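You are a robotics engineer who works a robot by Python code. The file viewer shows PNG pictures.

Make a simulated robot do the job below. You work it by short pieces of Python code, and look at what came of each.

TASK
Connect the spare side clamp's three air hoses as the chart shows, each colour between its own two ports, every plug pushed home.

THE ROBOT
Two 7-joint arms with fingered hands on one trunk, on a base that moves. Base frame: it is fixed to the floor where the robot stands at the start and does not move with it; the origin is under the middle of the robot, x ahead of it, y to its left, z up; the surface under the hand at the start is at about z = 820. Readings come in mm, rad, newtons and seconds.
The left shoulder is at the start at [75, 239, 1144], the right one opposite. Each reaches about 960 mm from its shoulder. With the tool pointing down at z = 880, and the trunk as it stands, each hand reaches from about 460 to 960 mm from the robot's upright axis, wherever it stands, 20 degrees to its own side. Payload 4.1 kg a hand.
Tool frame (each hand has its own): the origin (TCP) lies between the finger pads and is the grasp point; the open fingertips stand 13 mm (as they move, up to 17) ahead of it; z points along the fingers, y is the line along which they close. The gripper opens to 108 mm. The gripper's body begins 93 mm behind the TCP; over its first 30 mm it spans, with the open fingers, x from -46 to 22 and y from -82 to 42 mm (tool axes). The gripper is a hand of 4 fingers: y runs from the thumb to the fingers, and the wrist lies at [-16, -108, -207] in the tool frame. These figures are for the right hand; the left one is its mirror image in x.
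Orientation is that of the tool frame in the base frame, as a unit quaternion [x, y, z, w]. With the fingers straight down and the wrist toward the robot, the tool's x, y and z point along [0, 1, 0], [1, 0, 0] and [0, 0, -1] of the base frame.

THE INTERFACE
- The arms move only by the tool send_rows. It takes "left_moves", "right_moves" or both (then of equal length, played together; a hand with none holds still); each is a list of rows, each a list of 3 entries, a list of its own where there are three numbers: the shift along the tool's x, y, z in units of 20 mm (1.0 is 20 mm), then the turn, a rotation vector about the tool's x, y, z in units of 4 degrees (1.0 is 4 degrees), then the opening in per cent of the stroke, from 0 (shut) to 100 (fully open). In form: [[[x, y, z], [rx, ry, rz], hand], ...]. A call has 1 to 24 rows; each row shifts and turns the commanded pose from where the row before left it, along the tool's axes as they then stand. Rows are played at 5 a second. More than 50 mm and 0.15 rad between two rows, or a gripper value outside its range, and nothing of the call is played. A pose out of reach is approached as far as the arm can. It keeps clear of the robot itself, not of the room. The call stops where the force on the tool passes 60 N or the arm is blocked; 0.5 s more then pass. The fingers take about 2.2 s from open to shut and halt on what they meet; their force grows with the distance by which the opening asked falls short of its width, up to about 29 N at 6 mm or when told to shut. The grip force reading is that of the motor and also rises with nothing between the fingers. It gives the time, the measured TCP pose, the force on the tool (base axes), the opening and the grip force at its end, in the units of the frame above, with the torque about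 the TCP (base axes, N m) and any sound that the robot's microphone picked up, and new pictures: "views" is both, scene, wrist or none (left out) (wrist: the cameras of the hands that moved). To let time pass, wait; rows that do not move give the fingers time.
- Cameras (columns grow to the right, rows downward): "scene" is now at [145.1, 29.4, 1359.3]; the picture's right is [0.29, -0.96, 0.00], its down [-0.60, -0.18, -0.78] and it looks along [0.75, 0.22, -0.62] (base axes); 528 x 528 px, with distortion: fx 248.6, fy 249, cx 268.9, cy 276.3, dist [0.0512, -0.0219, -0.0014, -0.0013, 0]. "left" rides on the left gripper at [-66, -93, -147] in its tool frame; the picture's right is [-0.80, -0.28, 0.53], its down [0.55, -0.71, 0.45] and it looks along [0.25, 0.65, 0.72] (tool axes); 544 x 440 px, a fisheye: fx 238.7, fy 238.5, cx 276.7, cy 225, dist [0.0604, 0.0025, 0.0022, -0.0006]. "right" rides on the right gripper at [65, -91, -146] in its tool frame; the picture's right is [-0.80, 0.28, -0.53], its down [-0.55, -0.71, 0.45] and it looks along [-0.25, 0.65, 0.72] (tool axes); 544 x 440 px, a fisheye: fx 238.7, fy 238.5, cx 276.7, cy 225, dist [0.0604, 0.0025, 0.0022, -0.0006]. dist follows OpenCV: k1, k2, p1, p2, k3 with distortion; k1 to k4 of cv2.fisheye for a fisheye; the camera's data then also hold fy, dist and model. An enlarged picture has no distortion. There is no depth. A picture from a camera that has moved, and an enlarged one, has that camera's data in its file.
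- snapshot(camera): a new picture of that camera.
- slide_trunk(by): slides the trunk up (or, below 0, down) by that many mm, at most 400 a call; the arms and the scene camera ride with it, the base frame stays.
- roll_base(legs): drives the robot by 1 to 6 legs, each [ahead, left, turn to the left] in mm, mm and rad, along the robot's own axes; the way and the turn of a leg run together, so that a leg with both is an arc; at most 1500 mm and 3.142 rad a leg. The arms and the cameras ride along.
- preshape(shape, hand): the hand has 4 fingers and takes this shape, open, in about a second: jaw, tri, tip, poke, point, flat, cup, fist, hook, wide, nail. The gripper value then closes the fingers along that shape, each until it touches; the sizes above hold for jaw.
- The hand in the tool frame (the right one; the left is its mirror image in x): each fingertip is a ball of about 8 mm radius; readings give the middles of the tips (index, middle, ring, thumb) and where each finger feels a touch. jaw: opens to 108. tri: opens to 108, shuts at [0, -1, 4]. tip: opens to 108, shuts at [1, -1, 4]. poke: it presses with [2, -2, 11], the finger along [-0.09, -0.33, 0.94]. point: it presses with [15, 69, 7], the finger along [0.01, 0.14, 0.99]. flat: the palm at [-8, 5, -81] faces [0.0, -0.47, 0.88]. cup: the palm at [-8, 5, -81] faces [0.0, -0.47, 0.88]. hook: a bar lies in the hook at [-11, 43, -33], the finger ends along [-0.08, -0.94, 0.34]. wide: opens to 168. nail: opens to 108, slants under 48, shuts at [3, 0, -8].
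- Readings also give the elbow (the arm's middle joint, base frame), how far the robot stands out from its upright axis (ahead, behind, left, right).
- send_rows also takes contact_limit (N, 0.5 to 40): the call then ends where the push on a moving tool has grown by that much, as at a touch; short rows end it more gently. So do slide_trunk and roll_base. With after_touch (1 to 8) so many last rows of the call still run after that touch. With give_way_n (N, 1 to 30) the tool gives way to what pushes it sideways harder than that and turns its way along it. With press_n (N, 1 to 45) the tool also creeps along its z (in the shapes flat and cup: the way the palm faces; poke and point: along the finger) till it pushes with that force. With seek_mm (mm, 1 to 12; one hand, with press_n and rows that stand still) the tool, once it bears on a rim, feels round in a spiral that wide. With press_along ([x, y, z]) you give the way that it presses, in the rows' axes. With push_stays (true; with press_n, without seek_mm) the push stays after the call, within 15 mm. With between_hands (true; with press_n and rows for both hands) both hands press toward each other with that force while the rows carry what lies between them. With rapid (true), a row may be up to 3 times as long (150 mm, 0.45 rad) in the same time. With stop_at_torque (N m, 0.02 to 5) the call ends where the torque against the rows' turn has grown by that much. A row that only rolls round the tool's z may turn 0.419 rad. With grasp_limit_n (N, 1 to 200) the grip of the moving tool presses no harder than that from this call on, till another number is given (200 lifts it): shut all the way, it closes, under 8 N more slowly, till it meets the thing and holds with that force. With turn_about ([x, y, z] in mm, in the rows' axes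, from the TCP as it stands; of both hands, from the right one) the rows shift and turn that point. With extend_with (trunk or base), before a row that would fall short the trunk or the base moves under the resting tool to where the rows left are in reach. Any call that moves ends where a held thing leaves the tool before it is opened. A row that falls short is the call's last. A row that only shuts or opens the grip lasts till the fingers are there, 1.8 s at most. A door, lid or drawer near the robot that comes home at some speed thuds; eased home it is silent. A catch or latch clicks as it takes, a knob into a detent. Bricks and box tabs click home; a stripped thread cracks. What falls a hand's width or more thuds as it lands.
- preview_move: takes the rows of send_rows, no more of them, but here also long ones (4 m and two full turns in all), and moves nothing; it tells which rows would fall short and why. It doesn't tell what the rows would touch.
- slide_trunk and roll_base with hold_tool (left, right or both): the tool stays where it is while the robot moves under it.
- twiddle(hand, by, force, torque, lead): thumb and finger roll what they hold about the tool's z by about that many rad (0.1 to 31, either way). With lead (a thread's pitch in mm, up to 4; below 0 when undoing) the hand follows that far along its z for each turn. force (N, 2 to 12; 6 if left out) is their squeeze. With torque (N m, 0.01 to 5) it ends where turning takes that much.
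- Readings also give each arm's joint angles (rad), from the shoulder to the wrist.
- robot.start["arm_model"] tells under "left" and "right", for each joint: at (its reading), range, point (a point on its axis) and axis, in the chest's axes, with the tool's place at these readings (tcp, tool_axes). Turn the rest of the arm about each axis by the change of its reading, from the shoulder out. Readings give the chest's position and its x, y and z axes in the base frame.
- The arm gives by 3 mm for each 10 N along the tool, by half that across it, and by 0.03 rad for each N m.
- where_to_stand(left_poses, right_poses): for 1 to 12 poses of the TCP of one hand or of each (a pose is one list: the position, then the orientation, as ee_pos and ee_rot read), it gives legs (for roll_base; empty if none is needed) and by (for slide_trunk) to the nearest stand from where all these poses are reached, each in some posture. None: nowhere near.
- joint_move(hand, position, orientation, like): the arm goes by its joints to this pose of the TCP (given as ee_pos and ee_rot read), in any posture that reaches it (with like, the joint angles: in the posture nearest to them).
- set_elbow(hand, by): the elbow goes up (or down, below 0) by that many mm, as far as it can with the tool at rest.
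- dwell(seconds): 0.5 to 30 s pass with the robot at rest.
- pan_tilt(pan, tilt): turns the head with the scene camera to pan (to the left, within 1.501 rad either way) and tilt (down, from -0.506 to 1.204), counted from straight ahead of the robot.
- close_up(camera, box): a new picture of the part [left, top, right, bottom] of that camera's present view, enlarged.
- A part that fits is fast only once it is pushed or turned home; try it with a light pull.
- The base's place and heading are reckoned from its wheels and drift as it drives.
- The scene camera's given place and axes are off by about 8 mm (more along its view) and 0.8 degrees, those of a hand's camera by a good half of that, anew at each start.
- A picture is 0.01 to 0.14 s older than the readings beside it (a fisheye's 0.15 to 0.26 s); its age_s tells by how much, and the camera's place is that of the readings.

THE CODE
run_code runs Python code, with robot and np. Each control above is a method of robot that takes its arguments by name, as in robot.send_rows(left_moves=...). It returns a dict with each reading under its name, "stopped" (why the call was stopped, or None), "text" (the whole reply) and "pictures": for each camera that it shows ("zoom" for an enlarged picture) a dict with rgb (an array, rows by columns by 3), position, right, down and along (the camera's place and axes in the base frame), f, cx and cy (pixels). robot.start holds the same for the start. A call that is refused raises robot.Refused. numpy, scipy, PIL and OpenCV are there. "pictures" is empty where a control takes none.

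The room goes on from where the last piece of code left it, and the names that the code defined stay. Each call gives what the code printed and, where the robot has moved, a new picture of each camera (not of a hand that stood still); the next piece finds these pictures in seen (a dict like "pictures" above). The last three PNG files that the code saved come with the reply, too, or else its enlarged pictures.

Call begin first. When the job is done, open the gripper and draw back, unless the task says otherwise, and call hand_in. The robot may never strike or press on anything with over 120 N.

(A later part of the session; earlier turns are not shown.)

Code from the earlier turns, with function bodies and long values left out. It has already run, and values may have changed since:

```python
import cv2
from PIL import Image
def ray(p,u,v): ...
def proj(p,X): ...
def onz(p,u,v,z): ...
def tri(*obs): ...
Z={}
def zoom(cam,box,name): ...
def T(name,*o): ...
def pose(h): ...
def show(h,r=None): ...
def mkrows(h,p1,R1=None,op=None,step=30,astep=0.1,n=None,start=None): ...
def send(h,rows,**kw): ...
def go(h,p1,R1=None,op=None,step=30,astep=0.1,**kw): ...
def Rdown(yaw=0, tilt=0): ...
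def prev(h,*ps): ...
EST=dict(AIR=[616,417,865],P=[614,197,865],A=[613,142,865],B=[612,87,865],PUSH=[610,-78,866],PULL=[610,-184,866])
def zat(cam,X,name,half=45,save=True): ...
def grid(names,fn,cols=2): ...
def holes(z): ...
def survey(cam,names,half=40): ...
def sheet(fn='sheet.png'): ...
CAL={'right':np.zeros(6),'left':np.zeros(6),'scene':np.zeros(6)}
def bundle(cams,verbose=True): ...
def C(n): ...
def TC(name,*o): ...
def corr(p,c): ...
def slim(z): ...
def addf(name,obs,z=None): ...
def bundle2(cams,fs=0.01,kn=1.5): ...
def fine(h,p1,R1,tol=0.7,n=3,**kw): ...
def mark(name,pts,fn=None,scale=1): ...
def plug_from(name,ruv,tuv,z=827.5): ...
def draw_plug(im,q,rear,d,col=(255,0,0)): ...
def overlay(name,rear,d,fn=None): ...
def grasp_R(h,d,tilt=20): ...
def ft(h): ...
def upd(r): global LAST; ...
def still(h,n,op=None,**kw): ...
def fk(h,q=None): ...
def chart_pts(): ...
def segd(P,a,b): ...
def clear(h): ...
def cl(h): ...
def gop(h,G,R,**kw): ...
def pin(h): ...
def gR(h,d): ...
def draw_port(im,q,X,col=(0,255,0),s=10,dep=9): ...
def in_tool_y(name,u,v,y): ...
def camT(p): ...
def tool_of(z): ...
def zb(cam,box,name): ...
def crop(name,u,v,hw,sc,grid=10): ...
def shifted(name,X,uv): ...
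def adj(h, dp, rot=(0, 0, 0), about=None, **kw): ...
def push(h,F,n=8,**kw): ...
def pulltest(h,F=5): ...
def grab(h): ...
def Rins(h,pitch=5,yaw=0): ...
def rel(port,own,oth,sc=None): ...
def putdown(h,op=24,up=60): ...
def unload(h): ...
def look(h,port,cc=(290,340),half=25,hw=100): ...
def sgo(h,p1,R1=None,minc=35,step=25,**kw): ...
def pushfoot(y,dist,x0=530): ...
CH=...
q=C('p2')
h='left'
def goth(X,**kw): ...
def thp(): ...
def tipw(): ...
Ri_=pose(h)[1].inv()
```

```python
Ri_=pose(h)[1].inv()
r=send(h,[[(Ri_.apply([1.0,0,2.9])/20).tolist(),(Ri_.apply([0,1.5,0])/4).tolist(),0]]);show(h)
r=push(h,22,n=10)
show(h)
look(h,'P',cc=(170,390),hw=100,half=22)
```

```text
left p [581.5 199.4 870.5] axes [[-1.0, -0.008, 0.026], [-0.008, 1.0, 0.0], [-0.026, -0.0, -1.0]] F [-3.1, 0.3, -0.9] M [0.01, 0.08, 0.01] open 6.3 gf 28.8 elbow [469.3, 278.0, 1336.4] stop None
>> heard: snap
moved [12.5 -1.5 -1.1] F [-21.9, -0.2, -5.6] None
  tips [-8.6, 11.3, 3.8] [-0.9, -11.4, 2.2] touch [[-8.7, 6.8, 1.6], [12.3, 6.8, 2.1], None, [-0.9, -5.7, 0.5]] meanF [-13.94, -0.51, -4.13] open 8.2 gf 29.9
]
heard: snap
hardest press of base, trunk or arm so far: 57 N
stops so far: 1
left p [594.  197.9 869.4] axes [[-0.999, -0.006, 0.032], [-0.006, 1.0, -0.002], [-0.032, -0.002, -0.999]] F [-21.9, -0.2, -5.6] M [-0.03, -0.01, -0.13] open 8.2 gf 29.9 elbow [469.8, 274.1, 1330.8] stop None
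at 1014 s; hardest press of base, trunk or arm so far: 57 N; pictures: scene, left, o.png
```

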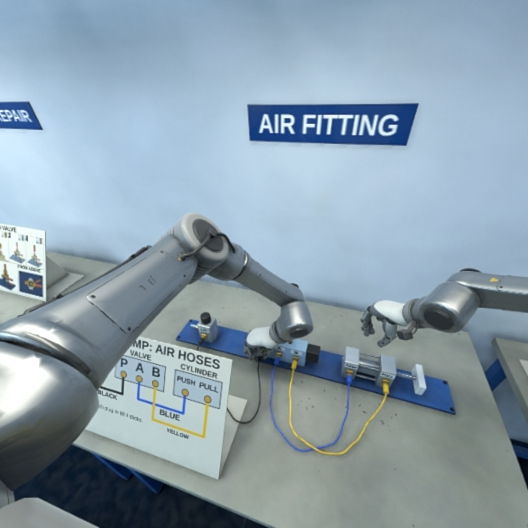

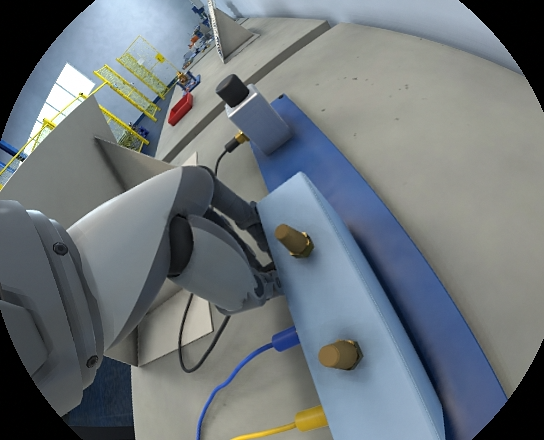

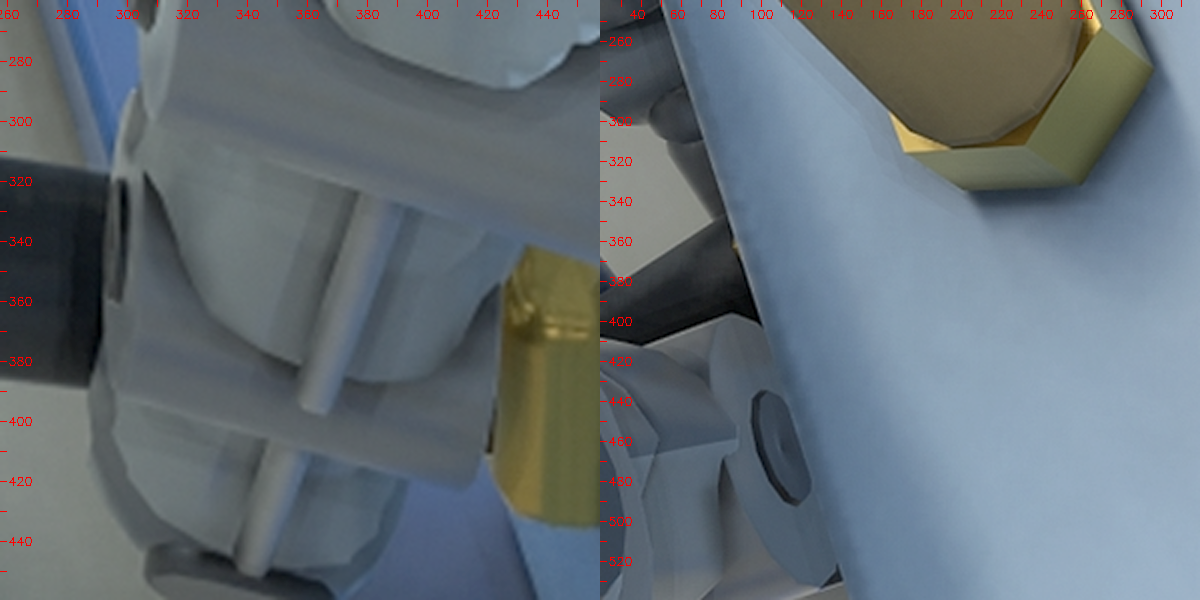

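```python
unload(h); r=still(h,2,op=24)
r=go(h,[580,199.5,874],Rins(h,0),step=5,contact_limit=4)
r=go(h,[572,199,915],Rins(h,0),step=10,contact_limit=4);print(cl(h))
r=sgo(h,[560,200,1000],Rins(h,0));show(h);print(cl(h))
ims=[]
for k in ['AIR','P','A','B','PUSH','PULL']:
    z=zat('right',EST[k]+[-10,0,0],'f',half=22 if k in('AIR','P','A','B') else 35)
    im=np.array(Image.fromarray(Z['f']['rgb']).resize((400,400)));cv2.putText(im,k,(10,30),0,1,(255,0,0),2);ims.append(im)
Image.fromarray(np.vstack([np.hstack(ims[:3]),np.hstack(ims[3:])])).save('o.png')
```

```text
unloaded [2.5, -1.3, -7.8] [589.8 198.9 870.2]
('wrist', 77)
left p [ 557.9  200.8 1001.2] axes [[-1.0, 0.002, -0.0], [0.002, 1.0, -0.002], [-0.0, -0.002, -1.0]] F [0.3, -0.6, 0.0] M [0.0, 0.01, -0.03] open 27.0 gf 0.0 elbow [462.1, 310.5, 1445.7] stop None
('hand', 61)
at 1030 s; hardest press of base, trunk or arm so far: 57 N; pictures: scene, left, o.png
```

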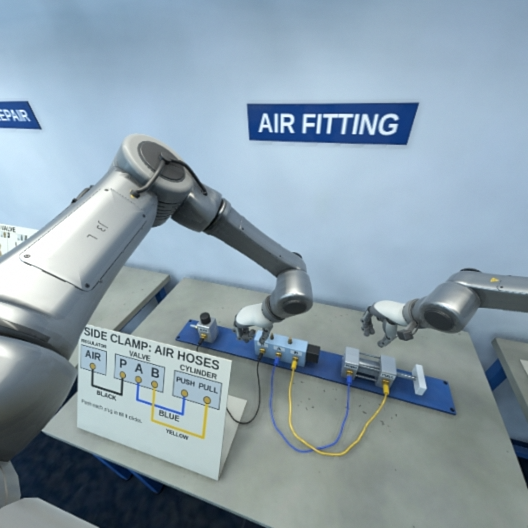

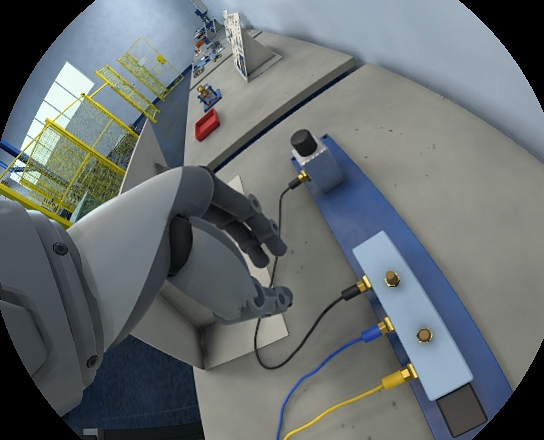

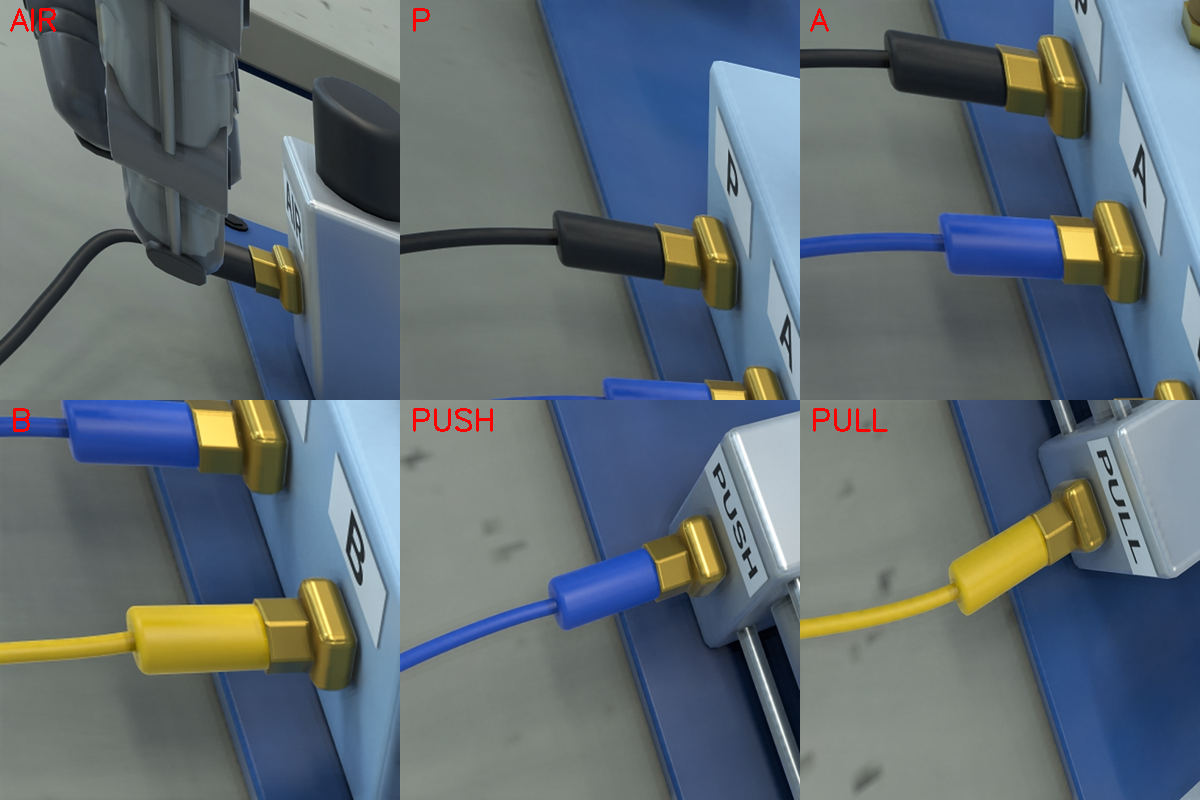

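```python
r=sgo(h,[575,260,1080],Rins(h,0));print(r['stopped'],cl(h))
r=sgo(h,[590,400,1200],Rins(h,0));print(r['stopped'],cl(h));show(h)
r=go('right',[640,-200,1120],Rdown(15),step=40);r=go('right',[600,-330,1160],Rdown(0),step=40);show('right')
z=zoom('scene',[60,270,280,490],'s1');z=zoom('scene',[180,270,420,510],'s2')
q=C('s1');print(CH)
for k,v in (CH.items() if isinstance(CH,dict) else enumerate(CH)): print(k,np.round(proj(q,np.array(v,float))))
```

```text
None ('hand', 86)
None ('hand', 137)
left p [ 589.4  400.1 1199.3] axes [[-1.0, -0.0, 0.006], [0.0, 1.0, 0.002], [-0.006, 0.002, -1.0]] F [0.7, 0.5, -0.3] M [-0.03, -0.01, -0.03] open 26.7 gf 0.1 elbow [333.1, 472.6, 1556.8] stop None
right p [ 601.2 -331.5 1160.7] axes [[0.006, 1.0, -0.006], [1.0, -0.006, 0.009], [0.008, -0.006, -1.0]] F [0.9, 0.1, 0.0] M [-0.03, 0.03, -0.02] open 27.2 gf 0.0 elbow [258.2, -563.4, 1480.5] stop None
Traceback (most recent call last):
  File "code172", line 5, in <module>
    q=C('s1');print(CH)
  File "code14", line 3, in C
    z=Z[n];return corr(z,CAL[z['cam']])
                             ~^^^^^^^
KeyError: 'cam'
at 1046 s; hardest press of base, trunk or arm so far: 57 N; pictures: scene, right, left, 1597_zoom.png, 1598_zoom.png
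```

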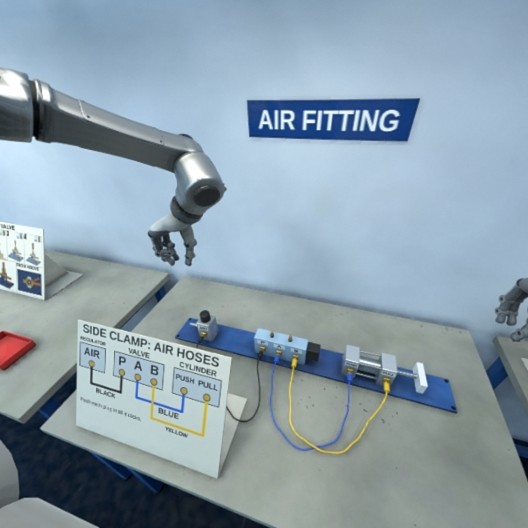

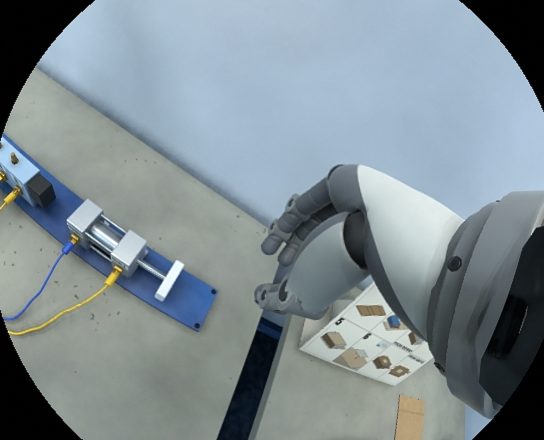

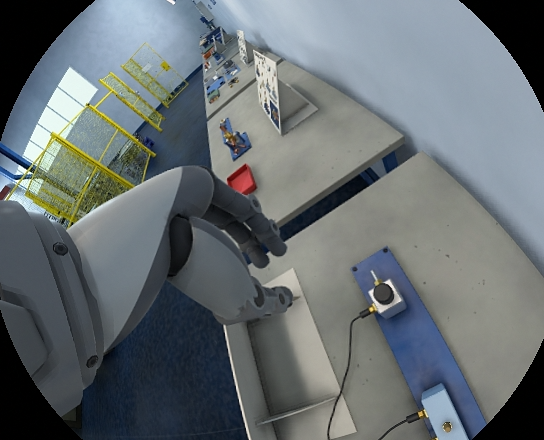

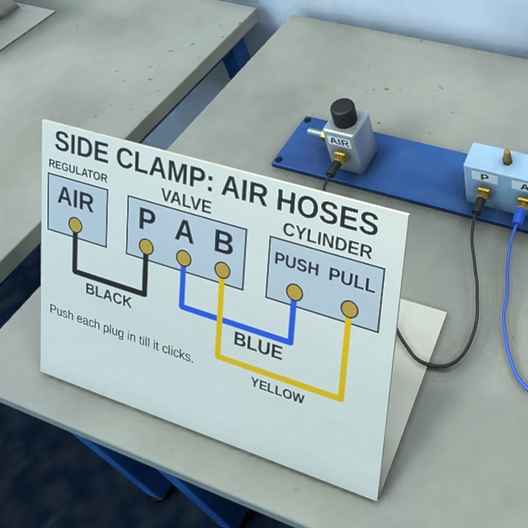

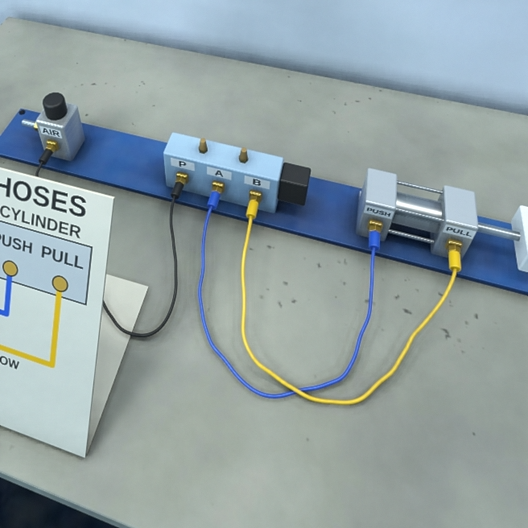

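```python
Z['s1']['cam']='scene';q=C('s1');print(CH)
print('BR',onz(q,378,499,820),'BL',onz(q,41,373,820),'TR',onz(q,409,213,1087),'TL',onz(q,43,120,1087))
r=robot.dwell(seconds=2)
z=zat('left',EST['AIR']+[-15,-10,0],'f',half=25)
```

```text
{'BR': array([279., 198., 820.]), 'BL': array([287., 626., 820.]), 'TR': array([ 436.,  203., 1087.]), 'TL': array([ 444.,  632., 1087.])}
BR [280.99 194.39 820.  ] BL [276.53 613.   820.  ] TR [ 431.91  199.15 1087.  ] TL [ 425.25  612.34 1087.  ]
at 1048 s; hardest press of base, trunk or arm so far: 57 N; pictures: scene, 1602_zoom.png
```

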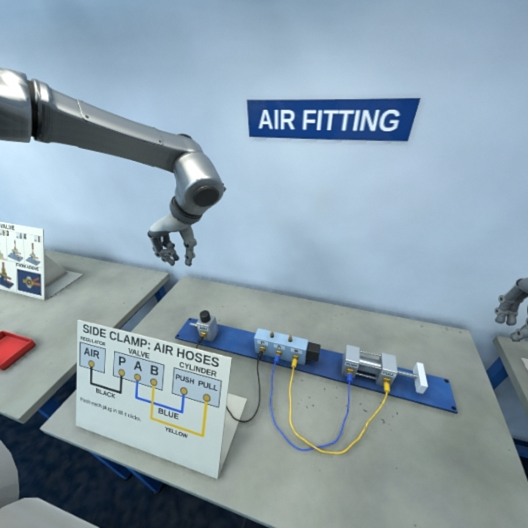

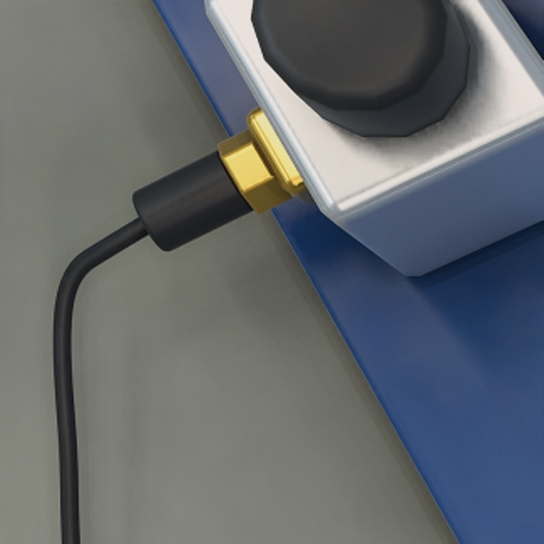

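```python
s0=robot.start['pictures']['scene'];Image.fromarray(s0['rgb']).resize((1056,1056),Image.LANCZOS).save('a.png')
now={'BR':onz(q,378,499,820),'BL':onz(q,41,373,820),'TR':onz(q,409,213,1087),'TL':onz(q,43,120,1087)}
c0=corr(s0,CAL['scene']);im=np.array(Image.fromarray(s0['rgb']).resize((1056,1056),Image.LANCZOS))
for k,X in now.items():
    u,v=proj(c0,X);cv2.circle(im,(int(2*u+0.5),int(2*v+0.5)),4,(255,0,0),-1)
    print(k,round(u),round(v),'px for 10 mm in y',np.round(np.array(proj(c0,X+[0,10,0]))-[u,v],1))
Image.fromarray(im).save('a.png')
```

```text
BR 205 443 px for 10 mm in y [-4.8 -1.7]
BL 31 385 px for 10 mm in y [-3.4 -1.2]
TR 221 284 px for 10 mm in y [-5.4 -1.1]
TL 28 247 px for 10 mm in y [-3.8 -0.8]
at 1048 s; hardest press of base, trunk or arm so far: 57 N; pictures: a.png
```

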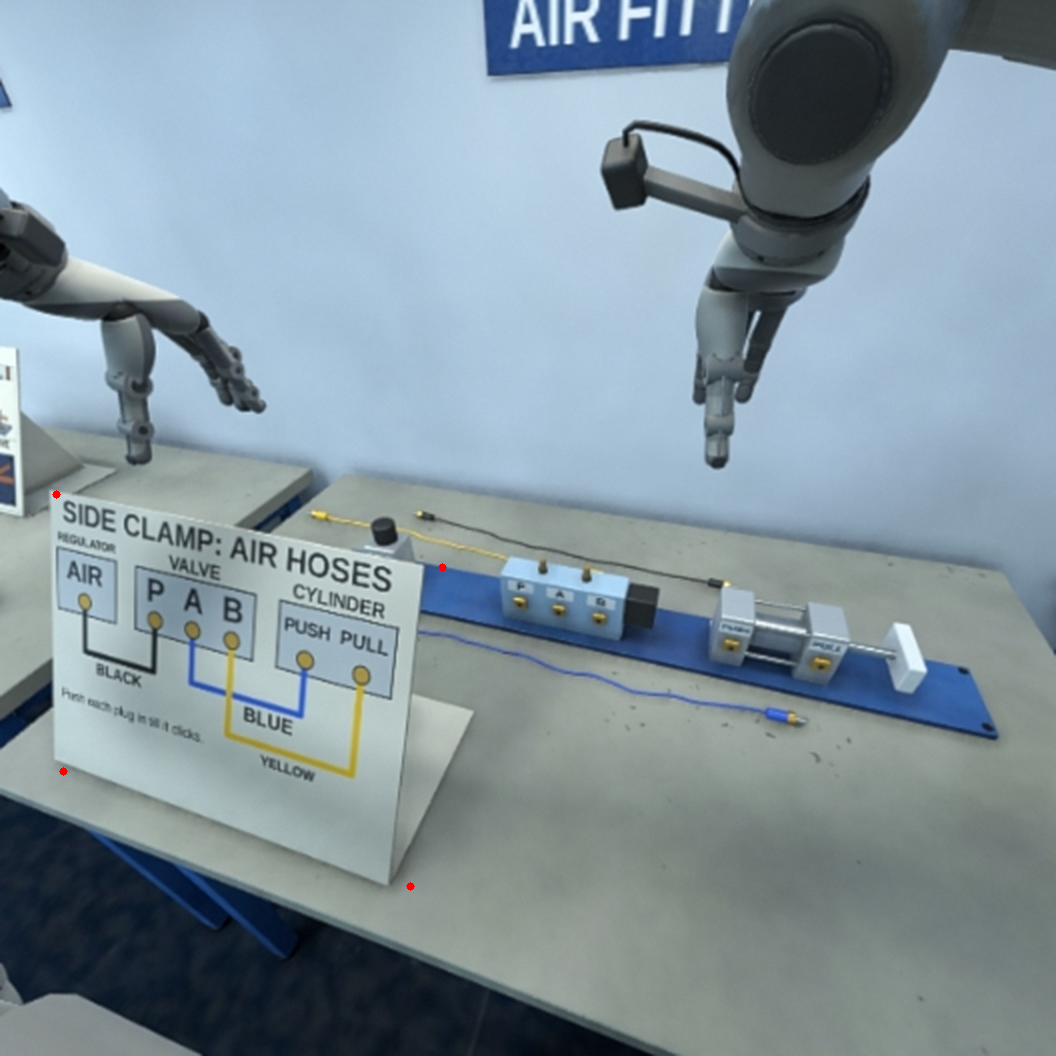

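Request:
hand_in()

```text
Handed in.
```

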